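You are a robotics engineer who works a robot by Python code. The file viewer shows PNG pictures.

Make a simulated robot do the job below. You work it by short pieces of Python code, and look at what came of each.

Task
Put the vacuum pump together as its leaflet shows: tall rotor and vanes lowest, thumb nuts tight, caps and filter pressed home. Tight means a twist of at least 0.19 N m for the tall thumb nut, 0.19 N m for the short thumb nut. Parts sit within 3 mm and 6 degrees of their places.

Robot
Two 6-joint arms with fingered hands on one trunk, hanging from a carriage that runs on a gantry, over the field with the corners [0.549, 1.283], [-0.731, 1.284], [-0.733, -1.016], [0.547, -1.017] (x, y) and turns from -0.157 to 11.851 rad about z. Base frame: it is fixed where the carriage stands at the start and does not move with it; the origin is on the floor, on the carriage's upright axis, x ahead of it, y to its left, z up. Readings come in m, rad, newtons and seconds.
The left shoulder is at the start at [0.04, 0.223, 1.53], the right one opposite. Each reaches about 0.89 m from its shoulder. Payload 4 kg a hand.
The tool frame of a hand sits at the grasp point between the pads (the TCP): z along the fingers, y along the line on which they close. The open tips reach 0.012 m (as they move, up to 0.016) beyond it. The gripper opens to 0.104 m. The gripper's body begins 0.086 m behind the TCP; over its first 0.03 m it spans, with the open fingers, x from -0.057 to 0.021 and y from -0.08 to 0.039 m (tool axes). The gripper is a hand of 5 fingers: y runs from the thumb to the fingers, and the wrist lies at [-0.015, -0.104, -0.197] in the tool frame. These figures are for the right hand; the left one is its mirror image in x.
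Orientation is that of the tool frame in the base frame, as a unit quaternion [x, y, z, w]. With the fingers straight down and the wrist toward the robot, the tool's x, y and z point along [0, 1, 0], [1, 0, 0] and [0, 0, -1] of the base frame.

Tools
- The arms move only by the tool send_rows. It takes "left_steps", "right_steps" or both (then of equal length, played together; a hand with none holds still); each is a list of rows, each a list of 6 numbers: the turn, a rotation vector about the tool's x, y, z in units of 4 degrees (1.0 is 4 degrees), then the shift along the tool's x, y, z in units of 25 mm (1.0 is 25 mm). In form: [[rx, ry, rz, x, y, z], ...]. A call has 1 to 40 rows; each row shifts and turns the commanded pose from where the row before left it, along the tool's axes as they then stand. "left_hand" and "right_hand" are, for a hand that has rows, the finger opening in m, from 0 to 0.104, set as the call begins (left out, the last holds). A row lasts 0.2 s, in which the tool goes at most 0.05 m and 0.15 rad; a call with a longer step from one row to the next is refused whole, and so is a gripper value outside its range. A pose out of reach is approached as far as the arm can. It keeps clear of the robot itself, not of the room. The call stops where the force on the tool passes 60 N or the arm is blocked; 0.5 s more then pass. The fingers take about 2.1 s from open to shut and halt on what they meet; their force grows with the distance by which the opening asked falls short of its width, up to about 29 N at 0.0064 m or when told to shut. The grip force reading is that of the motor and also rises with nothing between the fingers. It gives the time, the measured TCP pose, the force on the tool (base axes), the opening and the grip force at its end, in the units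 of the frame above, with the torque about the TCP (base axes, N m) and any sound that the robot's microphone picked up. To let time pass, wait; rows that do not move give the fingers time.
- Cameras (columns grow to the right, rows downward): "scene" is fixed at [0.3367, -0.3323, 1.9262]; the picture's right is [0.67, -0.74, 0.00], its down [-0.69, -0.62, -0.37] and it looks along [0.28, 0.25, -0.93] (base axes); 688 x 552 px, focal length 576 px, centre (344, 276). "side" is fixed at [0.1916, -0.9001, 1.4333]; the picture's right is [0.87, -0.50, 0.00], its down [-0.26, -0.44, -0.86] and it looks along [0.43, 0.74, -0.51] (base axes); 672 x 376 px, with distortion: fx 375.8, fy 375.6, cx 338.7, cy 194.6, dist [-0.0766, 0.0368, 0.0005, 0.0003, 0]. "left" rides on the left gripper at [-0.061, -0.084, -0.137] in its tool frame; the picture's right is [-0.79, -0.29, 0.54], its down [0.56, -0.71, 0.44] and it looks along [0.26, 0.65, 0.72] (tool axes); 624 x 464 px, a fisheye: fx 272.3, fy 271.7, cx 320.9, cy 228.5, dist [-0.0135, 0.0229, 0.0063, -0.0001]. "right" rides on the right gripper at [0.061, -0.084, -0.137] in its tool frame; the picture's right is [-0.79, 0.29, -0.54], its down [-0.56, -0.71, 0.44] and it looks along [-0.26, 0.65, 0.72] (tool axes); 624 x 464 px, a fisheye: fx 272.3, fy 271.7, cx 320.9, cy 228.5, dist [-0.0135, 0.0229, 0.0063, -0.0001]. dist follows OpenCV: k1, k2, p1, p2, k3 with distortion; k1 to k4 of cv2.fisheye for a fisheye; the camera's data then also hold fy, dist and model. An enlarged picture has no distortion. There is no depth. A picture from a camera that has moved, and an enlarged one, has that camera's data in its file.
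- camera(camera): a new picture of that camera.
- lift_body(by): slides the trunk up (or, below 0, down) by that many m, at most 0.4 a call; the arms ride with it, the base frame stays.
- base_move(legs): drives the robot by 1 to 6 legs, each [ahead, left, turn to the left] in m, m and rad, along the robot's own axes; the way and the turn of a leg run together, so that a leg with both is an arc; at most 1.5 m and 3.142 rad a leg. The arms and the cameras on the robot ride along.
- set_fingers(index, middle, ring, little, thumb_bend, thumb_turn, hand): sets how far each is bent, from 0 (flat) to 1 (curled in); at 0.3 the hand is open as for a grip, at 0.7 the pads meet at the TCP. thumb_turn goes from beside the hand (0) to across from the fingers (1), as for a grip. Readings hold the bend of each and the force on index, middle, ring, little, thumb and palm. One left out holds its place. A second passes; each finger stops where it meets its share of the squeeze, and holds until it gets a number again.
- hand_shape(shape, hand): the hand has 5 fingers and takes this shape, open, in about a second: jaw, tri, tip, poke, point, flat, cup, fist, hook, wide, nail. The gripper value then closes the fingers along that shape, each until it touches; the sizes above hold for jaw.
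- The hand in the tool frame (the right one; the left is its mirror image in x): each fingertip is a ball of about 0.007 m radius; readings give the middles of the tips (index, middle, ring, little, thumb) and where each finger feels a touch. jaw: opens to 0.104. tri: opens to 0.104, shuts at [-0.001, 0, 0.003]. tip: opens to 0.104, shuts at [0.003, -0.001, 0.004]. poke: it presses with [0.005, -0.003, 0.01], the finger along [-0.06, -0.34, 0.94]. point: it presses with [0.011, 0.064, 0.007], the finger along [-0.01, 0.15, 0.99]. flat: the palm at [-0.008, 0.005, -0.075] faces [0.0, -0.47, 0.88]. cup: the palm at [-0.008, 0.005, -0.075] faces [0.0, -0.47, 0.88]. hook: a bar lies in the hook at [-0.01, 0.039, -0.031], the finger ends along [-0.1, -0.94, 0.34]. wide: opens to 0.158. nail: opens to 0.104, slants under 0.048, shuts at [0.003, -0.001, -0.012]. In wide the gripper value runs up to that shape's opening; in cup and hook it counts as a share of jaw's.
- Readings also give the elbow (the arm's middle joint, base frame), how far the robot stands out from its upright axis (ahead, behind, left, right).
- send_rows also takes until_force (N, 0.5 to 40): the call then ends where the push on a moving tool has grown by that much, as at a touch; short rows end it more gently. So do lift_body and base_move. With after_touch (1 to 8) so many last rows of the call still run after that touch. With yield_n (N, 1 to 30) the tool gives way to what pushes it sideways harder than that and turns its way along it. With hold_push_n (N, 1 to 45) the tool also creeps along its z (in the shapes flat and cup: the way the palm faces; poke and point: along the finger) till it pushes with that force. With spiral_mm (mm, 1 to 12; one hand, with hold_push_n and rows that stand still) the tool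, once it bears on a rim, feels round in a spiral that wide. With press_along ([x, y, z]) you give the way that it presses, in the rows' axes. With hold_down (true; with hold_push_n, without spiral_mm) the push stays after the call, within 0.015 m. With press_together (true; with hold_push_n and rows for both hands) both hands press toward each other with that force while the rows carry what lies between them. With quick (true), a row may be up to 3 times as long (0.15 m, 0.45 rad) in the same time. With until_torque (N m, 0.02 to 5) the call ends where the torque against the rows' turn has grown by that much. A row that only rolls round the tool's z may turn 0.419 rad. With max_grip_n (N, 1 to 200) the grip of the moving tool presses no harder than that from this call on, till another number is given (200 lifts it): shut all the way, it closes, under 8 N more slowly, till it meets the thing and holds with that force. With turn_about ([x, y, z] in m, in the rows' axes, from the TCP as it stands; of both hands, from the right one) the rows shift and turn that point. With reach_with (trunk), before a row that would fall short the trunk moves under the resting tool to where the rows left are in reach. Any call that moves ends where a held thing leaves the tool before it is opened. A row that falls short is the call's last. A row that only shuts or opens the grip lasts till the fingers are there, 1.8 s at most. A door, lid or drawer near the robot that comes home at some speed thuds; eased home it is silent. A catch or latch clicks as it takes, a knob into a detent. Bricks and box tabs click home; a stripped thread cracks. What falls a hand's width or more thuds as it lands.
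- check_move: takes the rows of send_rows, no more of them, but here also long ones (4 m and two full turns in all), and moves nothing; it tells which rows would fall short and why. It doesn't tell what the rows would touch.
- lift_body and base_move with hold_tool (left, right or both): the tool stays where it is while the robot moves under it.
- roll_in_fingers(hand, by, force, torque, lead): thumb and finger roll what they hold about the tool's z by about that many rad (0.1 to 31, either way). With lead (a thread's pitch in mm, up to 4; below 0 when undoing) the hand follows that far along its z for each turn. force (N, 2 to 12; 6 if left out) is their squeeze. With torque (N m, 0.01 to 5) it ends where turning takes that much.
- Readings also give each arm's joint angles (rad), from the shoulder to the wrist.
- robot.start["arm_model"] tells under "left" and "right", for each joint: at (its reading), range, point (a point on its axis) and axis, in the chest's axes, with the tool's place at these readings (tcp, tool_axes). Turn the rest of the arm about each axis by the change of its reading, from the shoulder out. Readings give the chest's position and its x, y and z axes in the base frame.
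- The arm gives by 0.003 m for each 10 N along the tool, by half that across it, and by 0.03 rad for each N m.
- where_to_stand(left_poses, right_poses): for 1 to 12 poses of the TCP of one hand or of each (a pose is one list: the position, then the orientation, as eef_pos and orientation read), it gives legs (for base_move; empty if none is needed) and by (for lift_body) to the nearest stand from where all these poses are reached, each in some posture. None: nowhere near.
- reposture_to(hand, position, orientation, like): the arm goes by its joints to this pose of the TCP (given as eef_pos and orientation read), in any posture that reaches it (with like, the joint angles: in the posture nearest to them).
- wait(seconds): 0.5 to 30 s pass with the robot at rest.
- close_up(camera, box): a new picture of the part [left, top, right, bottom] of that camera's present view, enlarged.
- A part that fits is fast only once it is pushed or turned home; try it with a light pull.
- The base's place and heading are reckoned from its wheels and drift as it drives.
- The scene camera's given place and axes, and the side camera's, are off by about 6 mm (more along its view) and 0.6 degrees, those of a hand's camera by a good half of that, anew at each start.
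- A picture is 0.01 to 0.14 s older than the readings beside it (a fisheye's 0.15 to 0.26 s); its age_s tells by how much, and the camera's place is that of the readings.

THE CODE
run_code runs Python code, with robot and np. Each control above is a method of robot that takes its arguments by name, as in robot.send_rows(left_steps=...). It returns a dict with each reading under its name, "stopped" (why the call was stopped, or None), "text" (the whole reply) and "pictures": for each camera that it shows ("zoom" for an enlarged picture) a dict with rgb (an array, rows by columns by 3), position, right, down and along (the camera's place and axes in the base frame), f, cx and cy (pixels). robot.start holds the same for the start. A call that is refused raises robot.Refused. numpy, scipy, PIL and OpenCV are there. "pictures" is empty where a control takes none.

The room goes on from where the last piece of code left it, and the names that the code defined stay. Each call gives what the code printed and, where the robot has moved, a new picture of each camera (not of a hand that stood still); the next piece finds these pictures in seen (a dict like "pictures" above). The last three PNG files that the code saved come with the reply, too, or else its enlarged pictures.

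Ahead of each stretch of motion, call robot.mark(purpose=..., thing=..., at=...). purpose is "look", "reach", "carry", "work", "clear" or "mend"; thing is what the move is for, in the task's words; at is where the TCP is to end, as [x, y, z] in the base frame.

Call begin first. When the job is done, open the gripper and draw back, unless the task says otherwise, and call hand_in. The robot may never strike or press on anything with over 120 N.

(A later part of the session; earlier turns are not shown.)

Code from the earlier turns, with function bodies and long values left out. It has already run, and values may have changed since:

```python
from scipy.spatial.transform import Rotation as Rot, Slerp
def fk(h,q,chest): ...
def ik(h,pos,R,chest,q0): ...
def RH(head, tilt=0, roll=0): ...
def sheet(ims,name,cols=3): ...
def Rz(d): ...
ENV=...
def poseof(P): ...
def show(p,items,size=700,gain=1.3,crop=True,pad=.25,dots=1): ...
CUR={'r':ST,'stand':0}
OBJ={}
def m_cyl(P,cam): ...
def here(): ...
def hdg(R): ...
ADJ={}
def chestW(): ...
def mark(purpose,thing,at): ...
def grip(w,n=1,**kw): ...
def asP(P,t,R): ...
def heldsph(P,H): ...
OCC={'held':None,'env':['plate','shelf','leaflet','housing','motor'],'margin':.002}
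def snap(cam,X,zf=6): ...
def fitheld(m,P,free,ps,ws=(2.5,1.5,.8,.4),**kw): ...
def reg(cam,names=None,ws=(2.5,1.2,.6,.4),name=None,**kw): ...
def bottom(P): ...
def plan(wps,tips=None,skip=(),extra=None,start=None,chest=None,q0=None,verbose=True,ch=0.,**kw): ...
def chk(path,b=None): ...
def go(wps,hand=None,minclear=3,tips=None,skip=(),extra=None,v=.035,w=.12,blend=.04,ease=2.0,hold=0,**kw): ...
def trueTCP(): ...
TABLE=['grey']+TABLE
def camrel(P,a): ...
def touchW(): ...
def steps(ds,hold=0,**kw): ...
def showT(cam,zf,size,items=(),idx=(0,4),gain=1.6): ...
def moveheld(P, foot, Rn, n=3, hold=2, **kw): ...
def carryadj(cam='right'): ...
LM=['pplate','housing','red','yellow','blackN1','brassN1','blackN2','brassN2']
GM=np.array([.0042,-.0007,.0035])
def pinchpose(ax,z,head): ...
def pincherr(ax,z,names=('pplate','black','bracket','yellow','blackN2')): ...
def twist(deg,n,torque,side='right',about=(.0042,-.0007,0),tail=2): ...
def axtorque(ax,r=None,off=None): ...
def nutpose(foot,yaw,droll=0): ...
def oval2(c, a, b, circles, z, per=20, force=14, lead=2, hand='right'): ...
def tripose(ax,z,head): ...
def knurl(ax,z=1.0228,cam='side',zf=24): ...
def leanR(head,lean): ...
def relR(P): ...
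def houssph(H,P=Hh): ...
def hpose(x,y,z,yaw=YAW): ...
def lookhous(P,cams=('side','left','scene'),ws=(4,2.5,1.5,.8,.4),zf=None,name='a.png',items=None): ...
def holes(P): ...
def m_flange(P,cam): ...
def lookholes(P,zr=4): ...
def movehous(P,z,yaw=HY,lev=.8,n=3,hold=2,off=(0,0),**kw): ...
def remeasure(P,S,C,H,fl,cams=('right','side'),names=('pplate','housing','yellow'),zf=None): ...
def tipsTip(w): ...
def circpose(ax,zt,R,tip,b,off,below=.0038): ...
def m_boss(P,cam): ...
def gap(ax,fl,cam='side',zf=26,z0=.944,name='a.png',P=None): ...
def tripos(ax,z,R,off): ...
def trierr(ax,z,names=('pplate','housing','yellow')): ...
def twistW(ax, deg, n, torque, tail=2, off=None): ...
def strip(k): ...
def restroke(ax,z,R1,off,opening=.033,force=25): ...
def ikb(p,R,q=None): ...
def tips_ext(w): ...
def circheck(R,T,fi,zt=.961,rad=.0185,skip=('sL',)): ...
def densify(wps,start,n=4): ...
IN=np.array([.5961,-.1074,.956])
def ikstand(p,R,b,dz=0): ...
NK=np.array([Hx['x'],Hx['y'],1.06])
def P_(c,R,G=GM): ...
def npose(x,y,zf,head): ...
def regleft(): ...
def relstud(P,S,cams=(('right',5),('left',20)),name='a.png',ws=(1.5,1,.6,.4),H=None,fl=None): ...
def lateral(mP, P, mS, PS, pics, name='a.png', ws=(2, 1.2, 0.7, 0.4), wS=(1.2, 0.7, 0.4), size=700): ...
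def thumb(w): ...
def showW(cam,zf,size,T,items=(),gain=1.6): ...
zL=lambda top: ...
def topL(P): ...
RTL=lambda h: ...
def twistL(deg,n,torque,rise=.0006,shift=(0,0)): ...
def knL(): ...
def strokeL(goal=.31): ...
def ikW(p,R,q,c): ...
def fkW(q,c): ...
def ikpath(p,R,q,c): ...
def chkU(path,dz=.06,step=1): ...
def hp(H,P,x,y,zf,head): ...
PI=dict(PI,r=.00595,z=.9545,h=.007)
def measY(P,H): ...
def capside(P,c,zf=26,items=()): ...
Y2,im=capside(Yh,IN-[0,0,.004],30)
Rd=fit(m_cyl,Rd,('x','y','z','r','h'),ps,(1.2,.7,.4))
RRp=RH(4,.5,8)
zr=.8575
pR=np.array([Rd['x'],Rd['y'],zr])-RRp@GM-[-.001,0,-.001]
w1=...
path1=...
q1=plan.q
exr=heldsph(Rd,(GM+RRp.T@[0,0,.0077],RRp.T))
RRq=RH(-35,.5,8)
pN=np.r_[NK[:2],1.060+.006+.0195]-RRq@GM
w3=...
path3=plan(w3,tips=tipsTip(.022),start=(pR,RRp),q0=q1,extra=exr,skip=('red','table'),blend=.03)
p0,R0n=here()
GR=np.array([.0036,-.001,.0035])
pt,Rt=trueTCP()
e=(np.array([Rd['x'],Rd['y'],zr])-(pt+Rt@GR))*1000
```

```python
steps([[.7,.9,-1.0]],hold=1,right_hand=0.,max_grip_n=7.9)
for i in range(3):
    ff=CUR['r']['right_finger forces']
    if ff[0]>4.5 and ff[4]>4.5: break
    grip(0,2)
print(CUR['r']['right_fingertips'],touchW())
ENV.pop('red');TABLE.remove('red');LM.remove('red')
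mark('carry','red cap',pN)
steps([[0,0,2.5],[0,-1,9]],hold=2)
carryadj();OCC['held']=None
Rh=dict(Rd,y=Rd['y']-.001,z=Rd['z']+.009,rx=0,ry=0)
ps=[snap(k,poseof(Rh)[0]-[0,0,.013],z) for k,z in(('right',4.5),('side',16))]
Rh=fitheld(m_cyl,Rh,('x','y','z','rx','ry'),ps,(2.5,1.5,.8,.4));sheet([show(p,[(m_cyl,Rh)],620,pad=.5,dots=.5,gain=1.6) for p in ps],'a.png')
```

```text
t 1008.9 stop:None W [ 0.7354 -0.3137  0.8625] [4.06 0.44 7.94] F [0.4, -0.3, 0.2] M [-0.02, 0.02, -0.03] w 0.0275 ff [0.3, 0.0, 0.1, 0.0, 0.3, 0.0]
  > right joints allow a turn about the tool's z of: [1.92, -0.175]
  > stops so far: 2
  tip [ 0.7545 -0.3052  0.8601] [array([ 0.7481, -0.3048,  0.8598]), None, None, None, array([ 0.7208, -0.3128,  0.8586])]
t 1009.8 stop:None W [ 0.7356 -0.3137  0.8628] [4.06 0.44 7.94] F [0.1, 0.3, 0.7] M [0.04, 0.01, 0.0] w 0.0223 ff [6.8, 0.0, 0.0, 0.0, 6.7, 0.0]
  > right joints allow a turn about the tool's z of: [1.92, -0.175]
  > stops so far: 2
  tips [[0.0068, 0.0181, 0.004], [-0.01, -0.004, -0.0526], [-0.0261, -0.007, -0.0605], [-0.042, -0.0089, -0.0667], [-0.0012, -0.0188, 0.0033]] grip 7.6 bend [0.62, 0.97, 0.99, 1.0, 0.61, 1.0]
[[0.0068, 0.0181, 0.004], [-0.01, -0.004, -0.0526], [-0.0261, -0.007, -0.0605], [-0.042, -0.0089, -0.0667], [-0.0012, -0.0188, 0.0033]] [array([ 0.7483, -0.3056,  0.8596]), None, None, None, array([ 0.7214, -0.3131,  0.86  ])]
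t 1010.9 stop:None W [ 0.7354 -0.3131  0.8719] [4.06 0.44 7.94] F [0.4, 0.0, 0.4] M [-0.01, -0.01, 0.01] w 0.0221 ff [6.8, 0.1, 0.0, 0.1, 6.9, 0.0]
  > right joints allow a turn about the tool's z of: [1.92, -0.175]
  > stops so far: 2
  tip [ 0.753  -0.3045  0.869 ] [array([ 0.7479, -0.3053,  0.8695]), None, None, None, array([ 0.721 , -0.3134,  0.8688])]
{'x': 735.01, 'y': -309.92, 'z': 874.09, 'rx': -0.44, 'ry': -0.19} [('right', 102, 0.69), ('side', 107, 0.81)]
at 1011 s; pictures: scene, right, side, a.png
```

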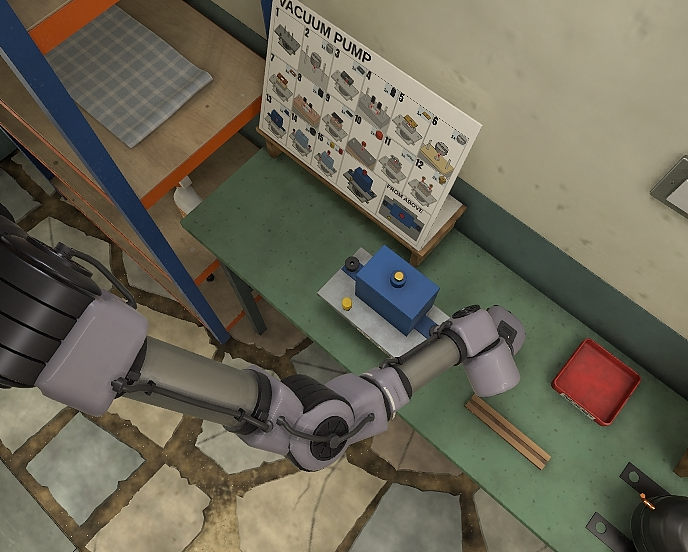

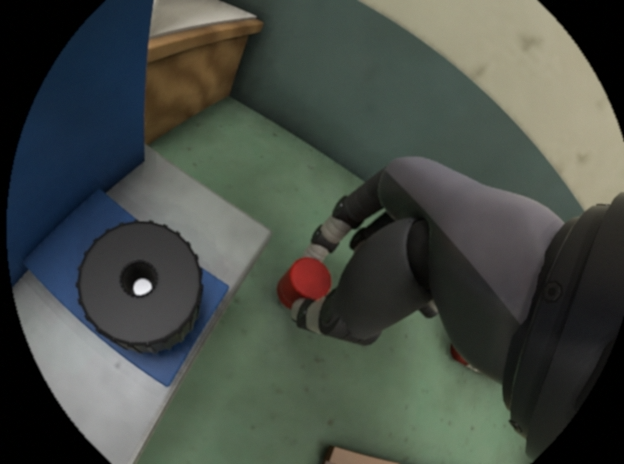

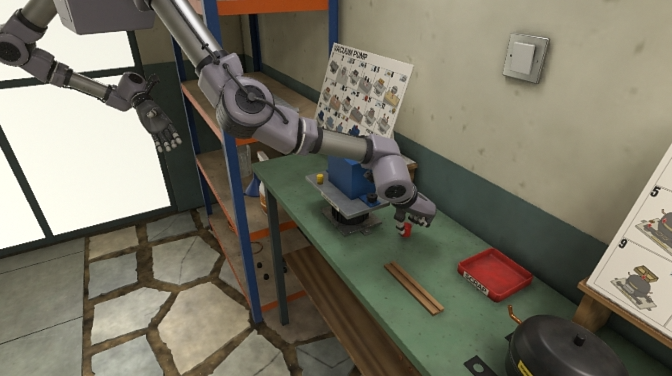

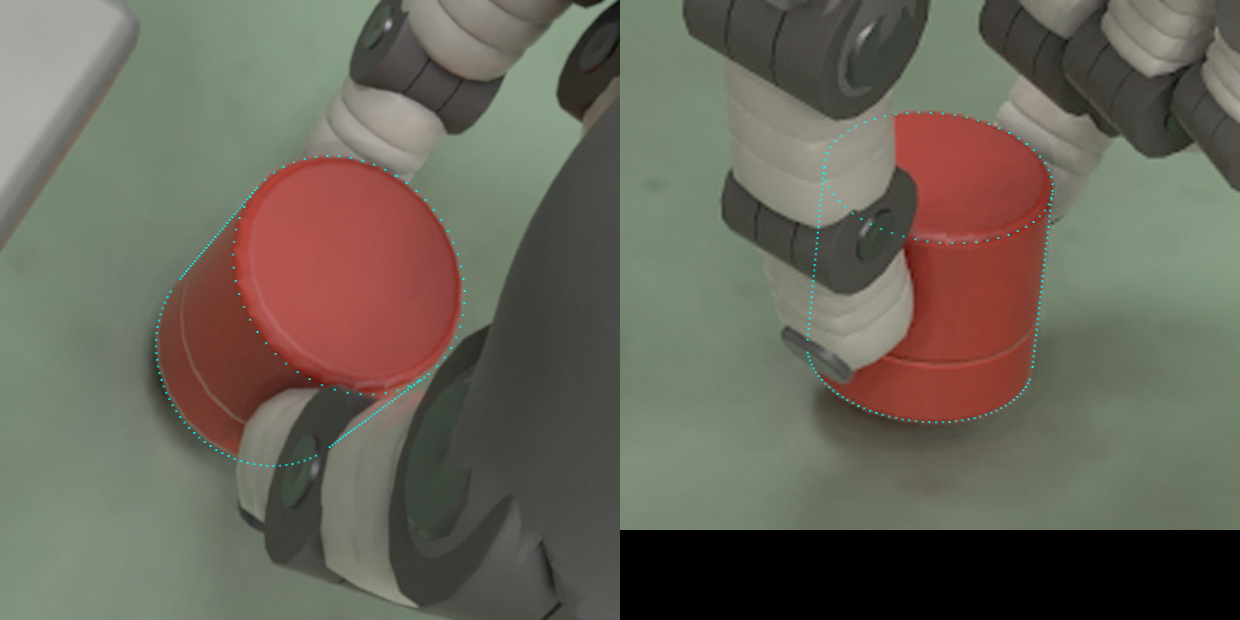

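```python
import inspect
print(Rh, NK)
HRd=relR(Rh); exr=heldsph(Rh,HRd); Cr=camrel(Rh,ADJ['right'])
print('cap in tool',np.round(HRd[0]*1000,2),np.round(np.degrees(Rot.from_matrix(HRd[1]).as_rotvec()),1))
pR,RRp=here()
pN,RRq=hp(HRd,Rh,NK[0],NK[1],1.066,-35)
print(pN,hdg(RRq))
w3=[(pR+[0,-.006,.06],RRp),(np.array([.725,-.30,1.0]),RH(-15,.5,8)),(np.array([.70,-.24,1.085]),RH(-30,.5,8)),(pN+[.003,-.008,.008],RRq),(pN,RRq)]
path=plan(w3,extra=exr,skip=('table',),blend=.03)
print(chk(path))
print(list(OBJ.keys()))
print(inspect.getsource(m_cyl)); print(PI)
try: print(PN)
except Exception as e: print(e)
```

```text
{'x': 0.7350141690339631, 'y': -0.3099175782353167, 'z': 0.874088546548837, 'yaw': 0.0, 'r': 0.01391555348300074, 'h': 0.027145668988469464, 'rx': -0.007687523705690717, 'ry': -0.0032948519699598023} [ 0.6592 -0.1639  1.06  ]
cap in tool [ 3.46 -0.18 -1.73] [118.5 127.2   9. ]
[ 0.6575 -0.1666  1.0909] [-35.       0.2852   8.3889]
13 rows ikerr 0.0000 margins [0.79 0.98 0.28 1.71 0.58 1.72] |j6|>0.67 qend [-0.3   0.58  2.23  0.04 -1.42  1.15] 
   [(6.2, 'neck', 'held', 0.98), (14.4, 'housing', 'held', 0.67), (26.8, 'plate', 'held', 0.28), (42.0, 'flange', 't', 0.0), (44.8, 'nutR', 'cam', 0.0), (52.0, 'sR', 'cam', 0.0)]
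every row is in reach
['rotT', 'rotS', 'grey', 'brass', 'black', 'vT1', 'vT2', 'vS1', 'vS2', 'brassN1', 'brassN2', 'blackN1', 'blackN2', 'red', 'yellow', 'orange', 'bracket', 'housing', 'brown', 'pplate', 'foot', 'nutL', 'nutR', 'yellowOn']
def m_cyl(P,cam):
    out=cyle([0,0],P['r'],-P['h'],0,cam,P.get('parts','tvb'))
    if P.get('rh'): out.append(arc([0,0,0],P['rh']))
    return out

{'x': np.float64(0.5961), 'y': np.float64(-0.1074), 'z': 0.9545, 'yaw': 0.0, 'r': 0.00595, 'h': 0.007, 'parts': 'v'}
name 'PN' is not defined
at 1011 s; pictures: scene, side
```

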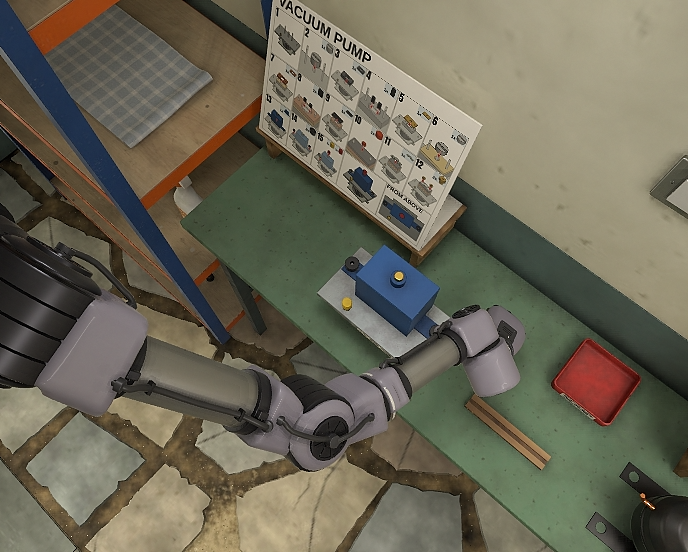

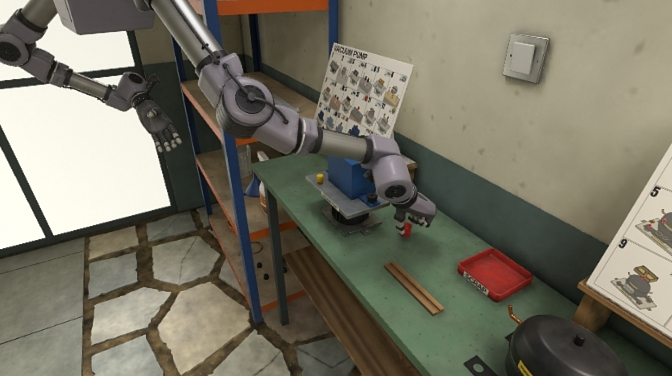

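```python
print(OBJ['housing'])
regleft()
PN=dict(x=NK[0],y=NK[1],z=1.060,yaw=0.,r=.0078,h=.008,parts='tv')
PC=dict(x=NK[0],y=NK[1],z=1.052,yaw=0.,r=.0127,h=.016,parts='tv')
ps=[snap(k,np.array([NK[0],NK[1],1.052]),z) for k,z in(('scene',10),('side',12),('left',12))]
sheet([show(p,[(m_cyl,PN),(m_cyl,PC)],600,crop=False,dots=.5,gain=1.4) for p in ps],'a.png',3)
```

```text
{'x': 0.6592143074678013, 'y': -0.1638941024527789, 'z': 0.9428949466479735, 'yaw': 0.0011812653063401836, 'hw': 0.037157393931983244, 'hl': 0.06009996010352155, 'h': 0.09318436166886492, 't': 0.004, 'a': 0.09822077077478894, 'rh': 0.003664849579251891, 'fw': 0.01598001383032206, 'fl': 0.11209248442311653, 'rx': 0.0005435590620960412, 'ry': -0.0008073613595781065}
left reg [ 2.03 -1.8   2.5 ] [ 0.02  0.15 -0.14] [(414, 0.88), (217, 0.79), (149, 0.98)]
at 1011 s; pictures: a.png
```

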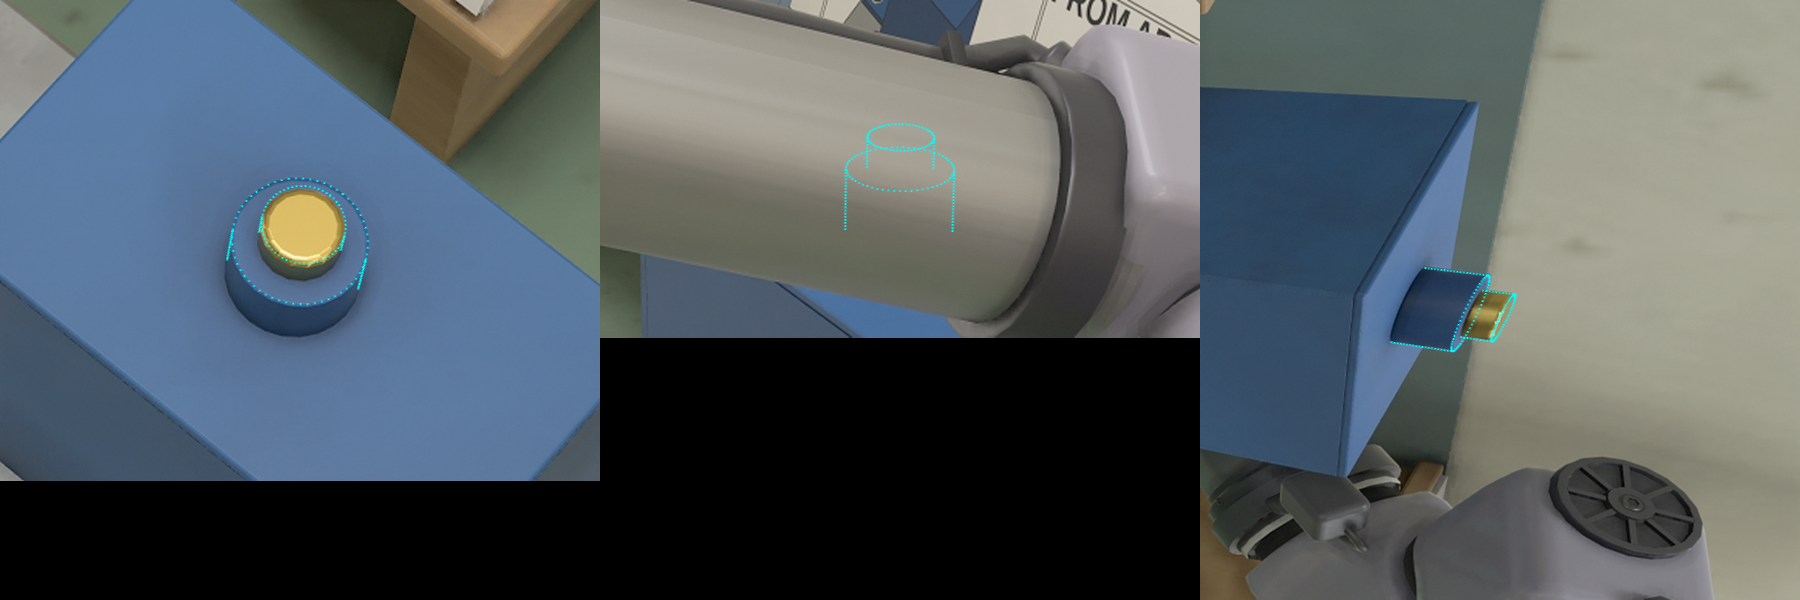

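```python
w3=[(pR+[0,-.006,.06],RRp),(np.array([.725,-.30,1.01]),RH(-15,.5,8)),(np.array([.70,-.245,1.095]),RH(-30,.5,8)),(pN+[.003,-.008,.009],RRq),(pN,RRq)]
mark('carry','red cap',pN)
r=go(w3,extra=exr,skip=('table',),blend=.03,hold=2)
print(r['right_finger forces'])
```

```text
13 rows ikerr 0.0000 margins [0.76 0.98 0.28 1.71 0.58 1.67] |j6|>0.67 qend [-0.3   0.58  2.23  0.04 -1.42  1.15] 
   [(6.2, 'neck', 'held', 0.98), (23.3, 'housing', 'held', 0.65), (28.0, 'plate', 'held', 0.29), (42.0, 'flange', 't', 0.0), (44.8, 'nutR', 'cam', 0.0), (52.0, 'sR', 'cam', 0.0)]
t 1014.2 stop:None W [ 0.658  -0.1668  1.091 ] [-34.8    0.2    8.56] F [-1.0, 0.4, -0.8] M [0.0, -0.03, 0.01] w 0.0221 ff [6.8, 0.1, 0.0, 0.1, 6.8, 0.0]
  > right joints allow a turn about the tool's z of: [0.873, -0.524]
  > stops so far: 2
  miss mm [ 0.41 -0.23  0.07] deg [ 0.19 -0.03  0.2 ]
[6.8, 0.1, 0.0, 0.1, 6.8, 0.0]
at 1014 s; pictures: scene, right, side
```

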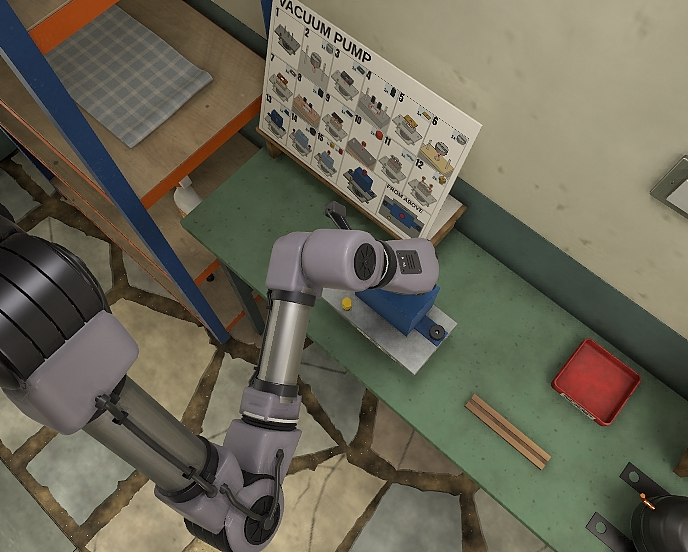

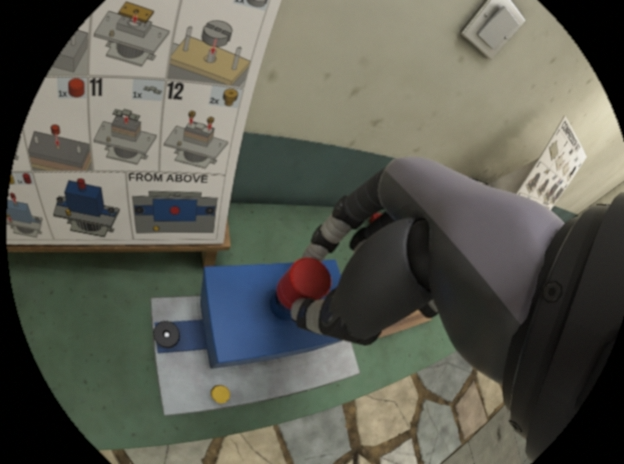

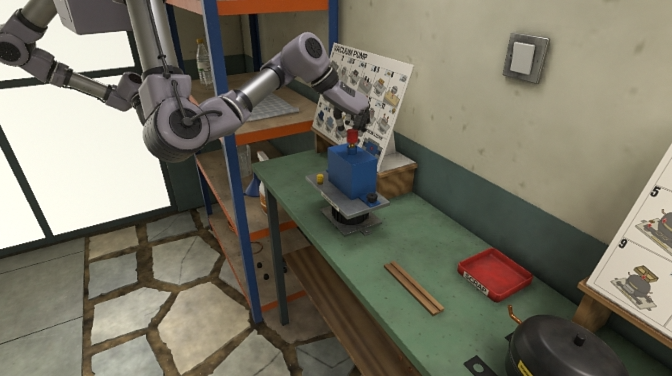

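```python
def measR(H):
    p,R=here();Pr=asP(Rh,p+R@H[0],R@H[1]);print('by reading',np.round((bottom(Pr)-NK)*1000,2),'tilt',np.round(np.degrees([Pr['rx'],Pr['ry']]),2));regleft()
    ps=[snap(k,NK+[0,0,.008],z) for k,z in(('side',14),('left',13))];mg=OCC['margin'];OCC['margin']=-.003;OCC['held']=None
    try: d,Z=lateral(m_cyl,dict(Pr,parts='vb'),m_cyl,dict(PC,parts='v'),ps,ws=(2.5,1.5,.8,.4),wS=(1.5,.8,.5,.3),size=900)
    finally: OCC['margin']=mg
    b=bottom(Pr);Q=dict(Pr,x=Pr['x']+NK[0]+d[0]-b[0],y=Pr['y']+NK[1]+d[1]-b[1],z=Pr['z']+PC['z']+Z[0]-b[2]);print('foot-neck',np.round((bottom(Q)-NK)*1000,2));return Q,ps
Q,ps=measR(HRd)
```

```text
by reading [ 0.41 -0.14  6.08] tilt [ 0.19 -0.03]
left reg [ 1.61 -1.74  2.99] [ 0.03  0.21 -0.12] [(412, 0.89), (217, 0.71), (147, 0.99)]
dirs [[-0.84, 0.54], [0.84, 0.54]] offs [-0.03  1.92] z [16.61 15.24] -> d [1.15 1.77]
foot-neck [1.15 1.77 8.61]
at 1014 s; pictures: a.png
```

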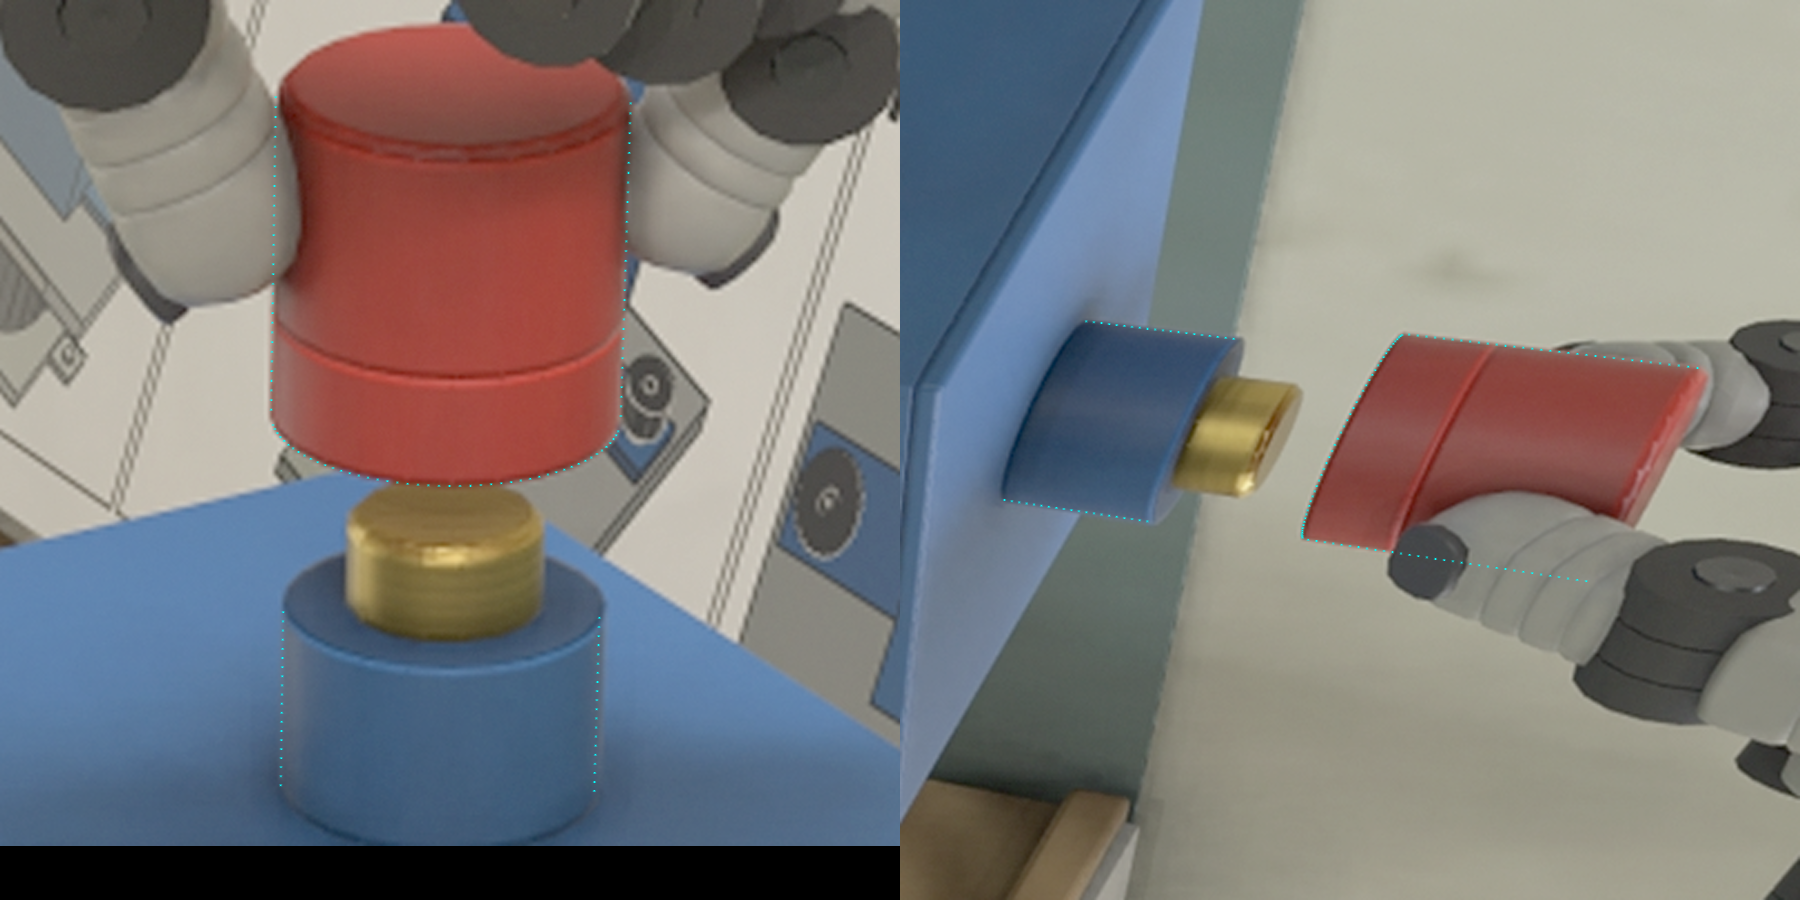

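```python
mg=OCC['margin'];OCC['margin']=-.003
try:
    PCf=fitheld(m_cyl,dict(PC,r=.0129,parts='tvb'),('x','y','z','r'),ps,(1.5,.8,.5,.3))
    PNf=fitheld(m_cyl,dict(PN,x=PCf['x'],y=PCf['y'],h=.007,parts='v'),('x','y','r'),ps,(1.2,.8,.5,.3))
    Qf=fitheld(m_cyl,dict(Q,parts='tvb'),('x','y','z','rx','ry','r'),ps,(2.,1.2,.6,.4,.3))
finally: OCC['margin']=mg
print(np.round((bottom(Qf)-poseof(PCf)[0])*1000,2),np.round((bottom(Qf)-poseof(PNf)[0])*1000,2))
sheet([show(p,[(m_cyl,Qf),(m_cyl,PCf),(m_cyl,PNf)],900,pad=.1,dots=.5,gain=1.6) for p in ps],'a.png',2)
```

```text
{'x': 659.26, 'y': -163.65, 'z': 1052.43, 'r': 12.89} [('side', 108, 0.87), ('left', 132, 0.78)]
{'x': 659.36, 'y': -163.54, 'r': 7.83} [('side', 16, 0.94), ('left', 16, 1.0)]
{'x': 660.4, 'y': -161.71, 'z': 1094.6, 'rx': 0.4, 'ry': 0.03, 'r': 13.89} [('side', 149, 0.85), ('left', 133, 0.78)]
[ 1.13  2.13 15.02] [1.03 2.01 7.45]
at 1014 s; pictures: a.png
```

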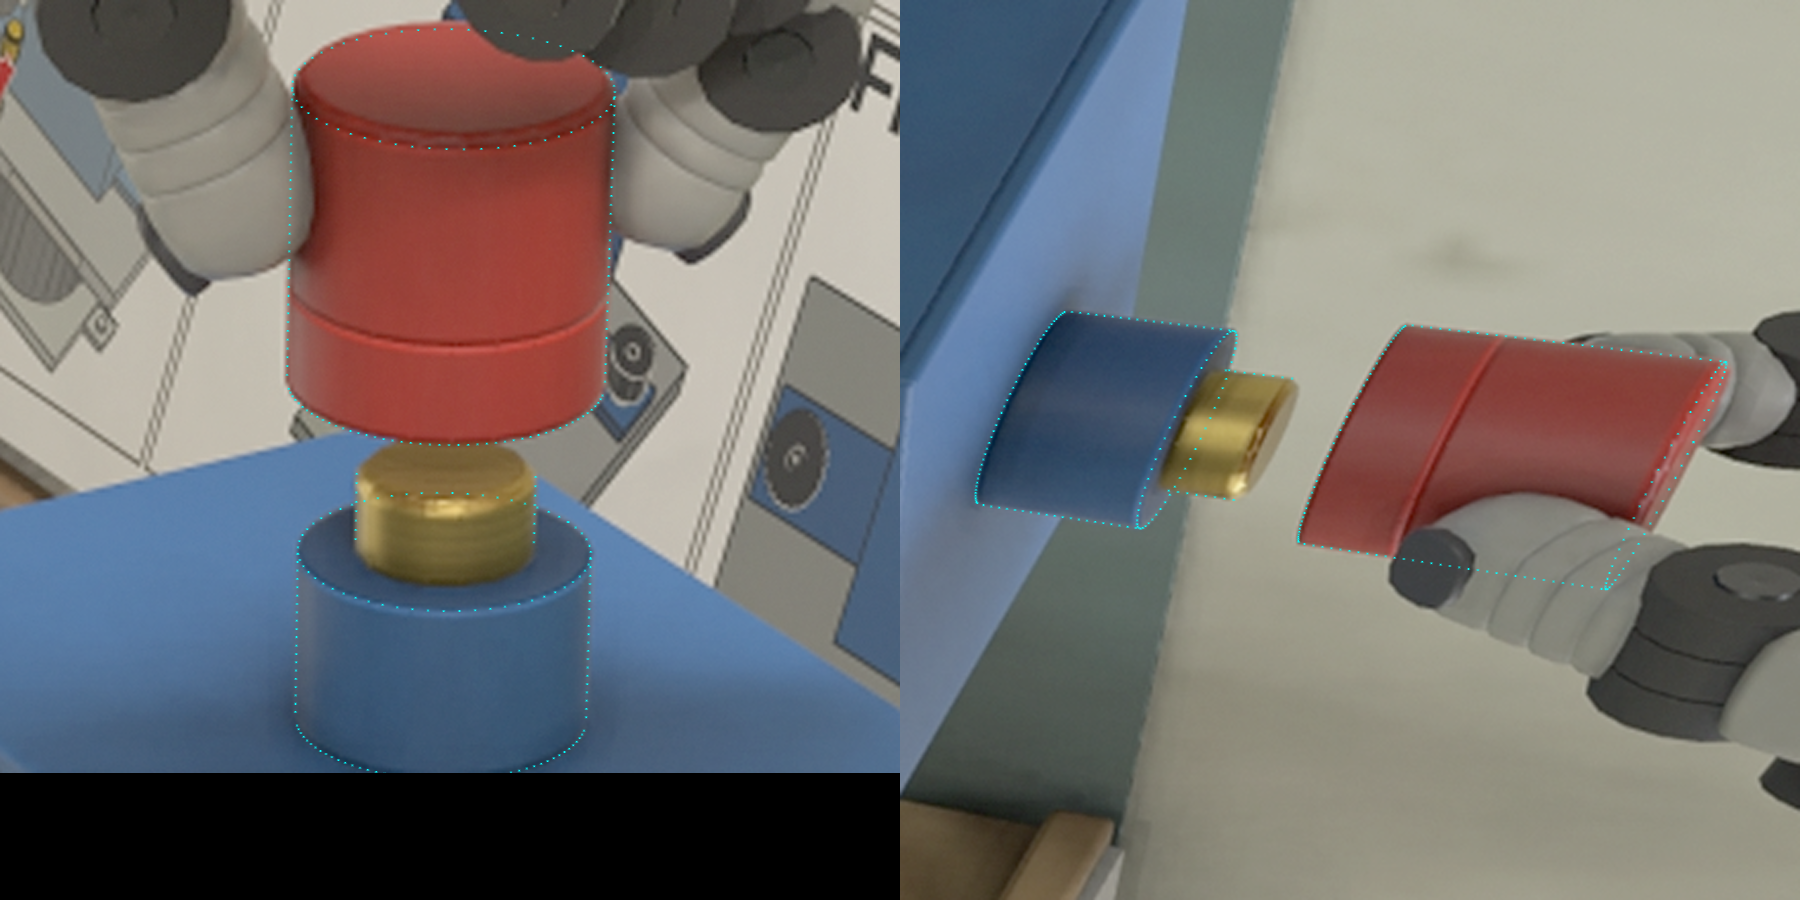

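```python
NK=np.array([PCf['x'],PCf['y'],1.060]);PC=dict(PCf)
Rh=dict(Rh,r=Qf['r'])
Qf=dict(Qf);Qf.pop('parts',None)
HRd=relR(Qf)
mark('carry','red cap',here()[0]+(NK+[0,0,.002]-bottom(Qf)))
r=moveheld(Qf,NK+[0,0,.002],Rz(np.degrees(Qf['yaw'])),n=3,hold=2)
def measR2(H):
    p,R=here();Pr=asP(Rh,p+R@H[0],R@H[1]);print('by reading',np.round((bottom(Pr)-NK)*1000,2),'tilt',np.round(np.degrees([Pr['rx'],Pr['ry']]),2));regleft()
    ps=[snap(k,NK+[0,0,.008],z) for k,z in(('side',14),('left',13))];mg=OCC['margin'];OCC['margin']=-.003;OCC['held']=None
    try:
        C=fitheld(m_cyl,dict(PC,parts='vb'),('x','y','z'),ps,(1.5,.8,.5,.3))
        Qf=fitheld(m_cyl,dict(Pr,parts='tvb'),('x','y','z'),ps,(2.5,1.5,.8))
        Qf=fitheld(m_cyl,Qf,('x','y','z','rx','ry'),ps,(1.2,.6,.4,.3))
    finally: OCC['margin']=mg
    print('foot-collar top',np.round((bottom(Qf)-poseof(C)[0])*1000,2))
    sheet([show(p,[(m_cyl,Qf),(m_cyl,C)],900,pad=.1,dots=.5,gain=1.6) for p in ps],'a.png',2);return Qf,C
Qf,C=measR2(HRd)
```

```text
t 1015.3 stop:None W [ 0.6571 -0.1684  1.0852] [-34.81   0.39   7.69] F [0.6, -0.3, -1.3] M [-0.01, 0.04, -0.01] w 0.0221 ff [6.7, 0.0, 0.0, 0.0, 6.6, 0.0]
  > right joints allow a turn about the tool's z of: [0.873, -0.524]
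  > stops so far: 2
by reading [0.09 0.19 1.57] tilt [-0.43  0.37]
left reg [ 1.5  -1.64  2.96] [ 0.04  0.2  -0.12] [(411, 0.88), (216, 0.71), (150, 0.98)]
{'x': 659.26, 'y': -163.61, 'z': 1052.45} [('side', 61, 0.89), ('left', 85, 0.87)]
{'x': 658.41, 'y': -164.9, 'z': 1088.62} [('side', 167, 0.57), ('left', 123, 0.7)]
{'x': 658.38, 'y': -165.06, 'z': 1088.58, 'rx': 0.9, 'ry': 0.25} [('side', 159, 0.82), ('left', 131, 0.75)]
foot-collar top [-0.99 -1.03  8.99]
at 1015 s; pictures: scene, right, side, a.png
```

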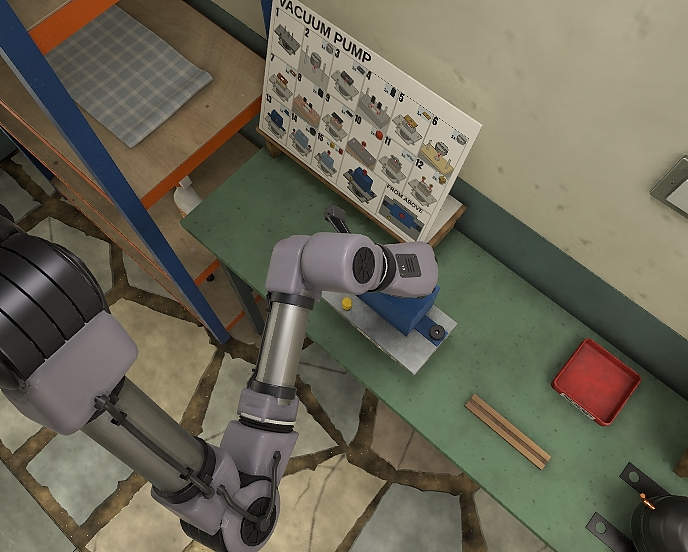

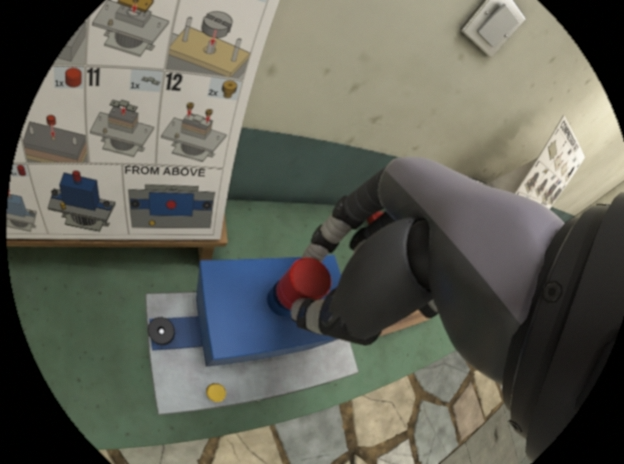

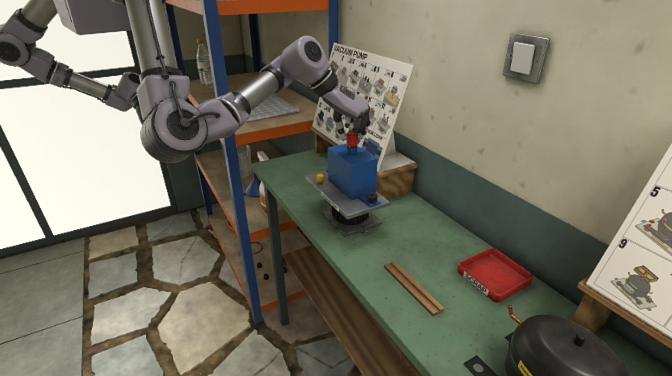

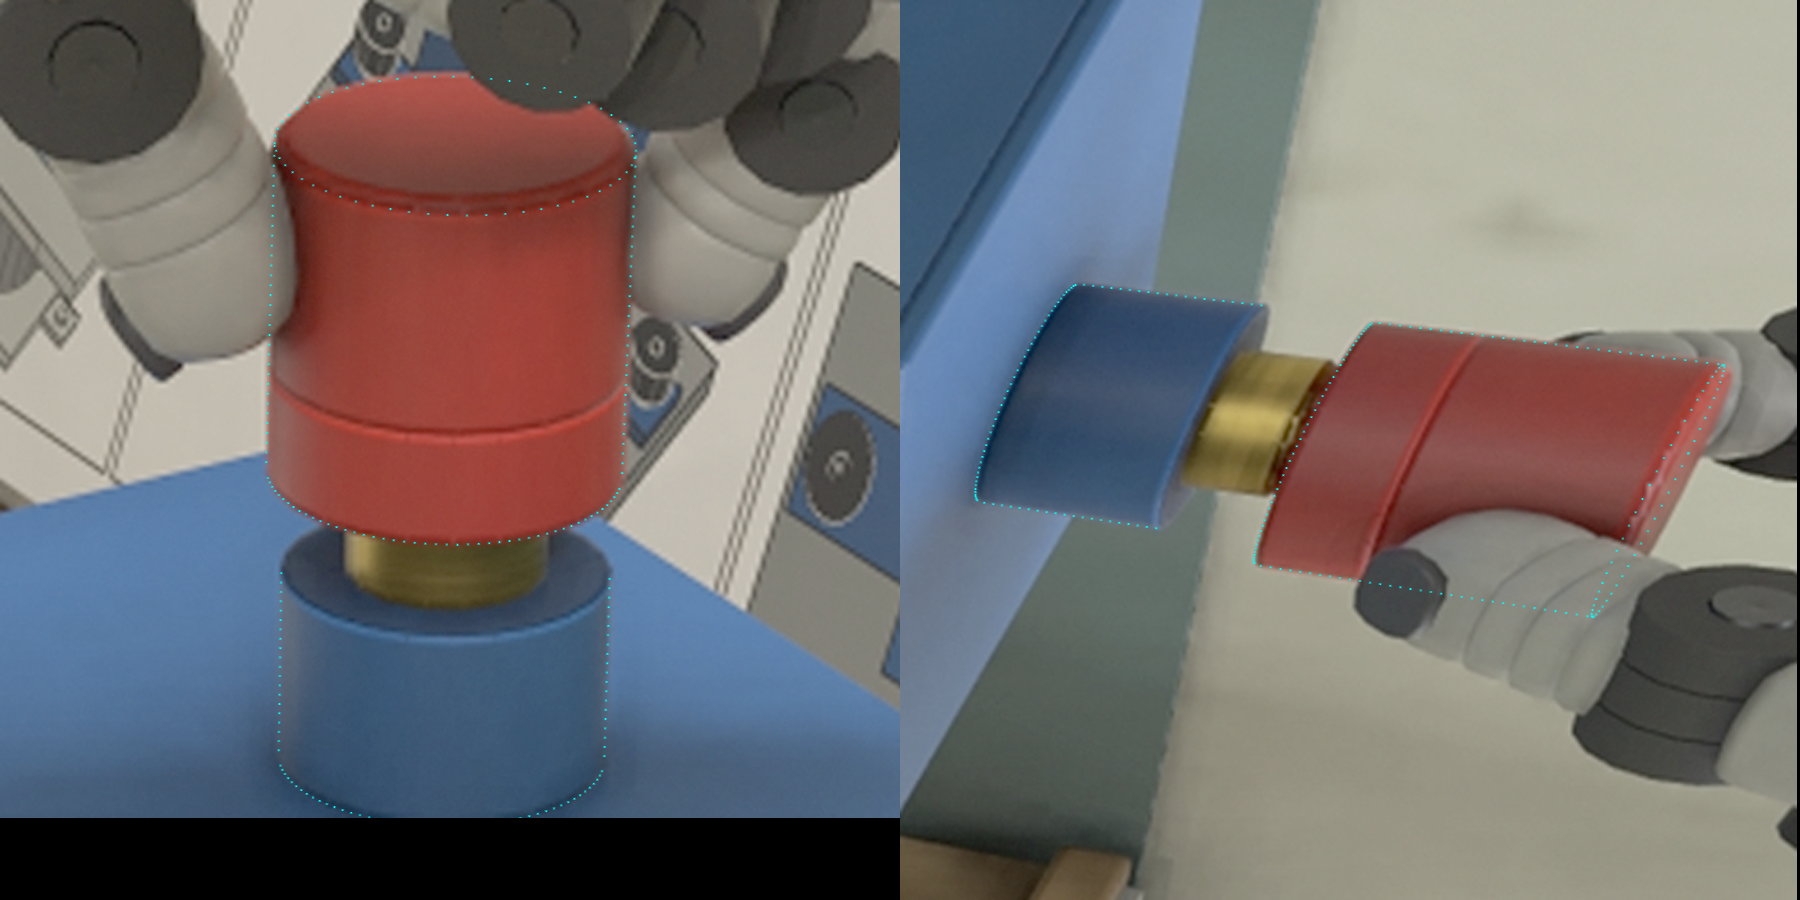

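```python
c,Rc=chestW();q=np.array(CUR['r']['right_joint angles'])
def qat(p,R,q0=q):
    qq,e=ik('right',Rc.T@(p-c)+c,Rc.T@R,c,q0);return qq
p0,R0n=here()
qa=qat(p0,R0n)
qprev=qat(np.array([0.658,-0.1668,1.091]),RH(-34.8,.2,8.56));qpp=qat(pN+[.003,-.008,.009],RRq)
print('q',np.round(qa,3))
print('before last',np.round((qprev-qpp)*1000,1));print('last',np.round((qa-qprev)*1000,1))
for d in([0,0,-2],[1,1,-2],[1,1,-4],[.5,.5,-2],[1,0,0],[0,1,0]):
    print(d,np.round((qat(p0+np.array(d)/1000,R0n)-qa)*1000,1))
for i in range(len(qa)):
    dq=np.zeros(len(qa));dq[i]=.001
    try:
        a=fk('right',qa+dq,c);b=fk('right',qa,c);print(i,np.round(Rc@(a[0]-b[0])*1000,2))
    except Exception as e: print(e);break
```

```text
q [-0.296  0.561  0.     2.212  0.025 -1.416  1.132]
before last [  8.9 -70.1   0.  -11.1 -41.4   3.9 -49.2]
last [  3.  -23.3   0.  -15.6 -23.2   3.1 -24.2]
[0, 0, -2] [-0.6 -5.   0.  -5.  -3.7  5.5 -2.9]
[1, 1, -2] [  6.2 -13.5   0.   -7.5  -7.2   2.  -10.8]
[1, 1, -4] [  5.5 -18.2   0.  -12.5 -10.8   7.6 -13.4]
[0.5, 0.5, -2] [ 2.8 -9.2  0.  -6.2 -5.5  3.7 -6.8]
[1, 0, 0] [ 4.  -1.8  0.  -2.8  0.2 -0.7 -2.8]
[0, 1, 0] [ 2.9 -6.8  0.   0.3 -3.8 -2.9 -5.3]
0 [0.39 0.07 0.35]
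1 [ 0.1  -0.26  0.19]
2 [0. 0. 0.]
3 [0.06 0.24 0.34]
4 [-0.06  0.17 -0.13]
5 [0.17 0.11 0.08]
6 [0.03 0.02 0.01]
at 1015 s; pictures: none, as the robot has not moved
```

```python
HRd=relR(Qf)
mark('carry','red cap',here()[0]+[.001,.001,-.009])
r=steps([[.9,.9,-.6],[1,1,-1.6],[1,1,-3],[1,1,-4.5],[1,1,-6],[1,1,-7.5],[1,1,-9]],hold=0,until_force=4)
Qf,C=measR2(HRd)
```

```text
t 1017.6 stop:stopped in row 7 (right hand): the force on the tool changed by as much as was asked; the commanded pose now lies on the row's line, as far along as the tool got W [ 0.6581 -0.1681  1.0767] [-34.81   0.4    7.95] F [0.3, -1.1, 1.6] M [0.03, 0.0, -0.01] w 0.0244 ff [7.6, 0.0, 0.1, 0.1, 8.0, 0.0]
  > right joints allow a turn about the tool's z of: [0.873, -0.873]
  > stops so far: 2
  > stopped in row 7 (right hand): the force on the tool changed by as much as was asked; the commanded pose now lies on the row's line, as far along as the tool got
  tip [ 0.6766 -0.1711  1.0738] [array([ 0.6728, -0.1697,  1.0738]), None, None, None, array([ 0.6468, -0.1581,  1.0741])]
by reading [ 0.06 -0.6  -7.05] tilt [1.1 0.1]
left reg [ 1.59 -1.66  2.8 ] [ 0.03  0.2  -0.13] [(416, 0.88), (217, 0.72), (149, 0.98)]
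{'x': 659.24, 'y': -163.65, 'z': 1052.44} [('side', 58, 0.88), ('left', 85, 0.88)]
{'x': 659.73, 'y': -163.65, 'z': 1080.1} [('side', 150, 0.53), ('left', 129, 0.64)]
{'x': 659.74, 'y': -163.37, 'z': 1080.0, 'rx': -0.12, 'ry': 0.08} [('side', 129, 0.78), ('left', 129, 0.75)]
foot-collar top [0.46 0.23 0.41]
at 1018 s; pictures: scene, right, side, a.png
```

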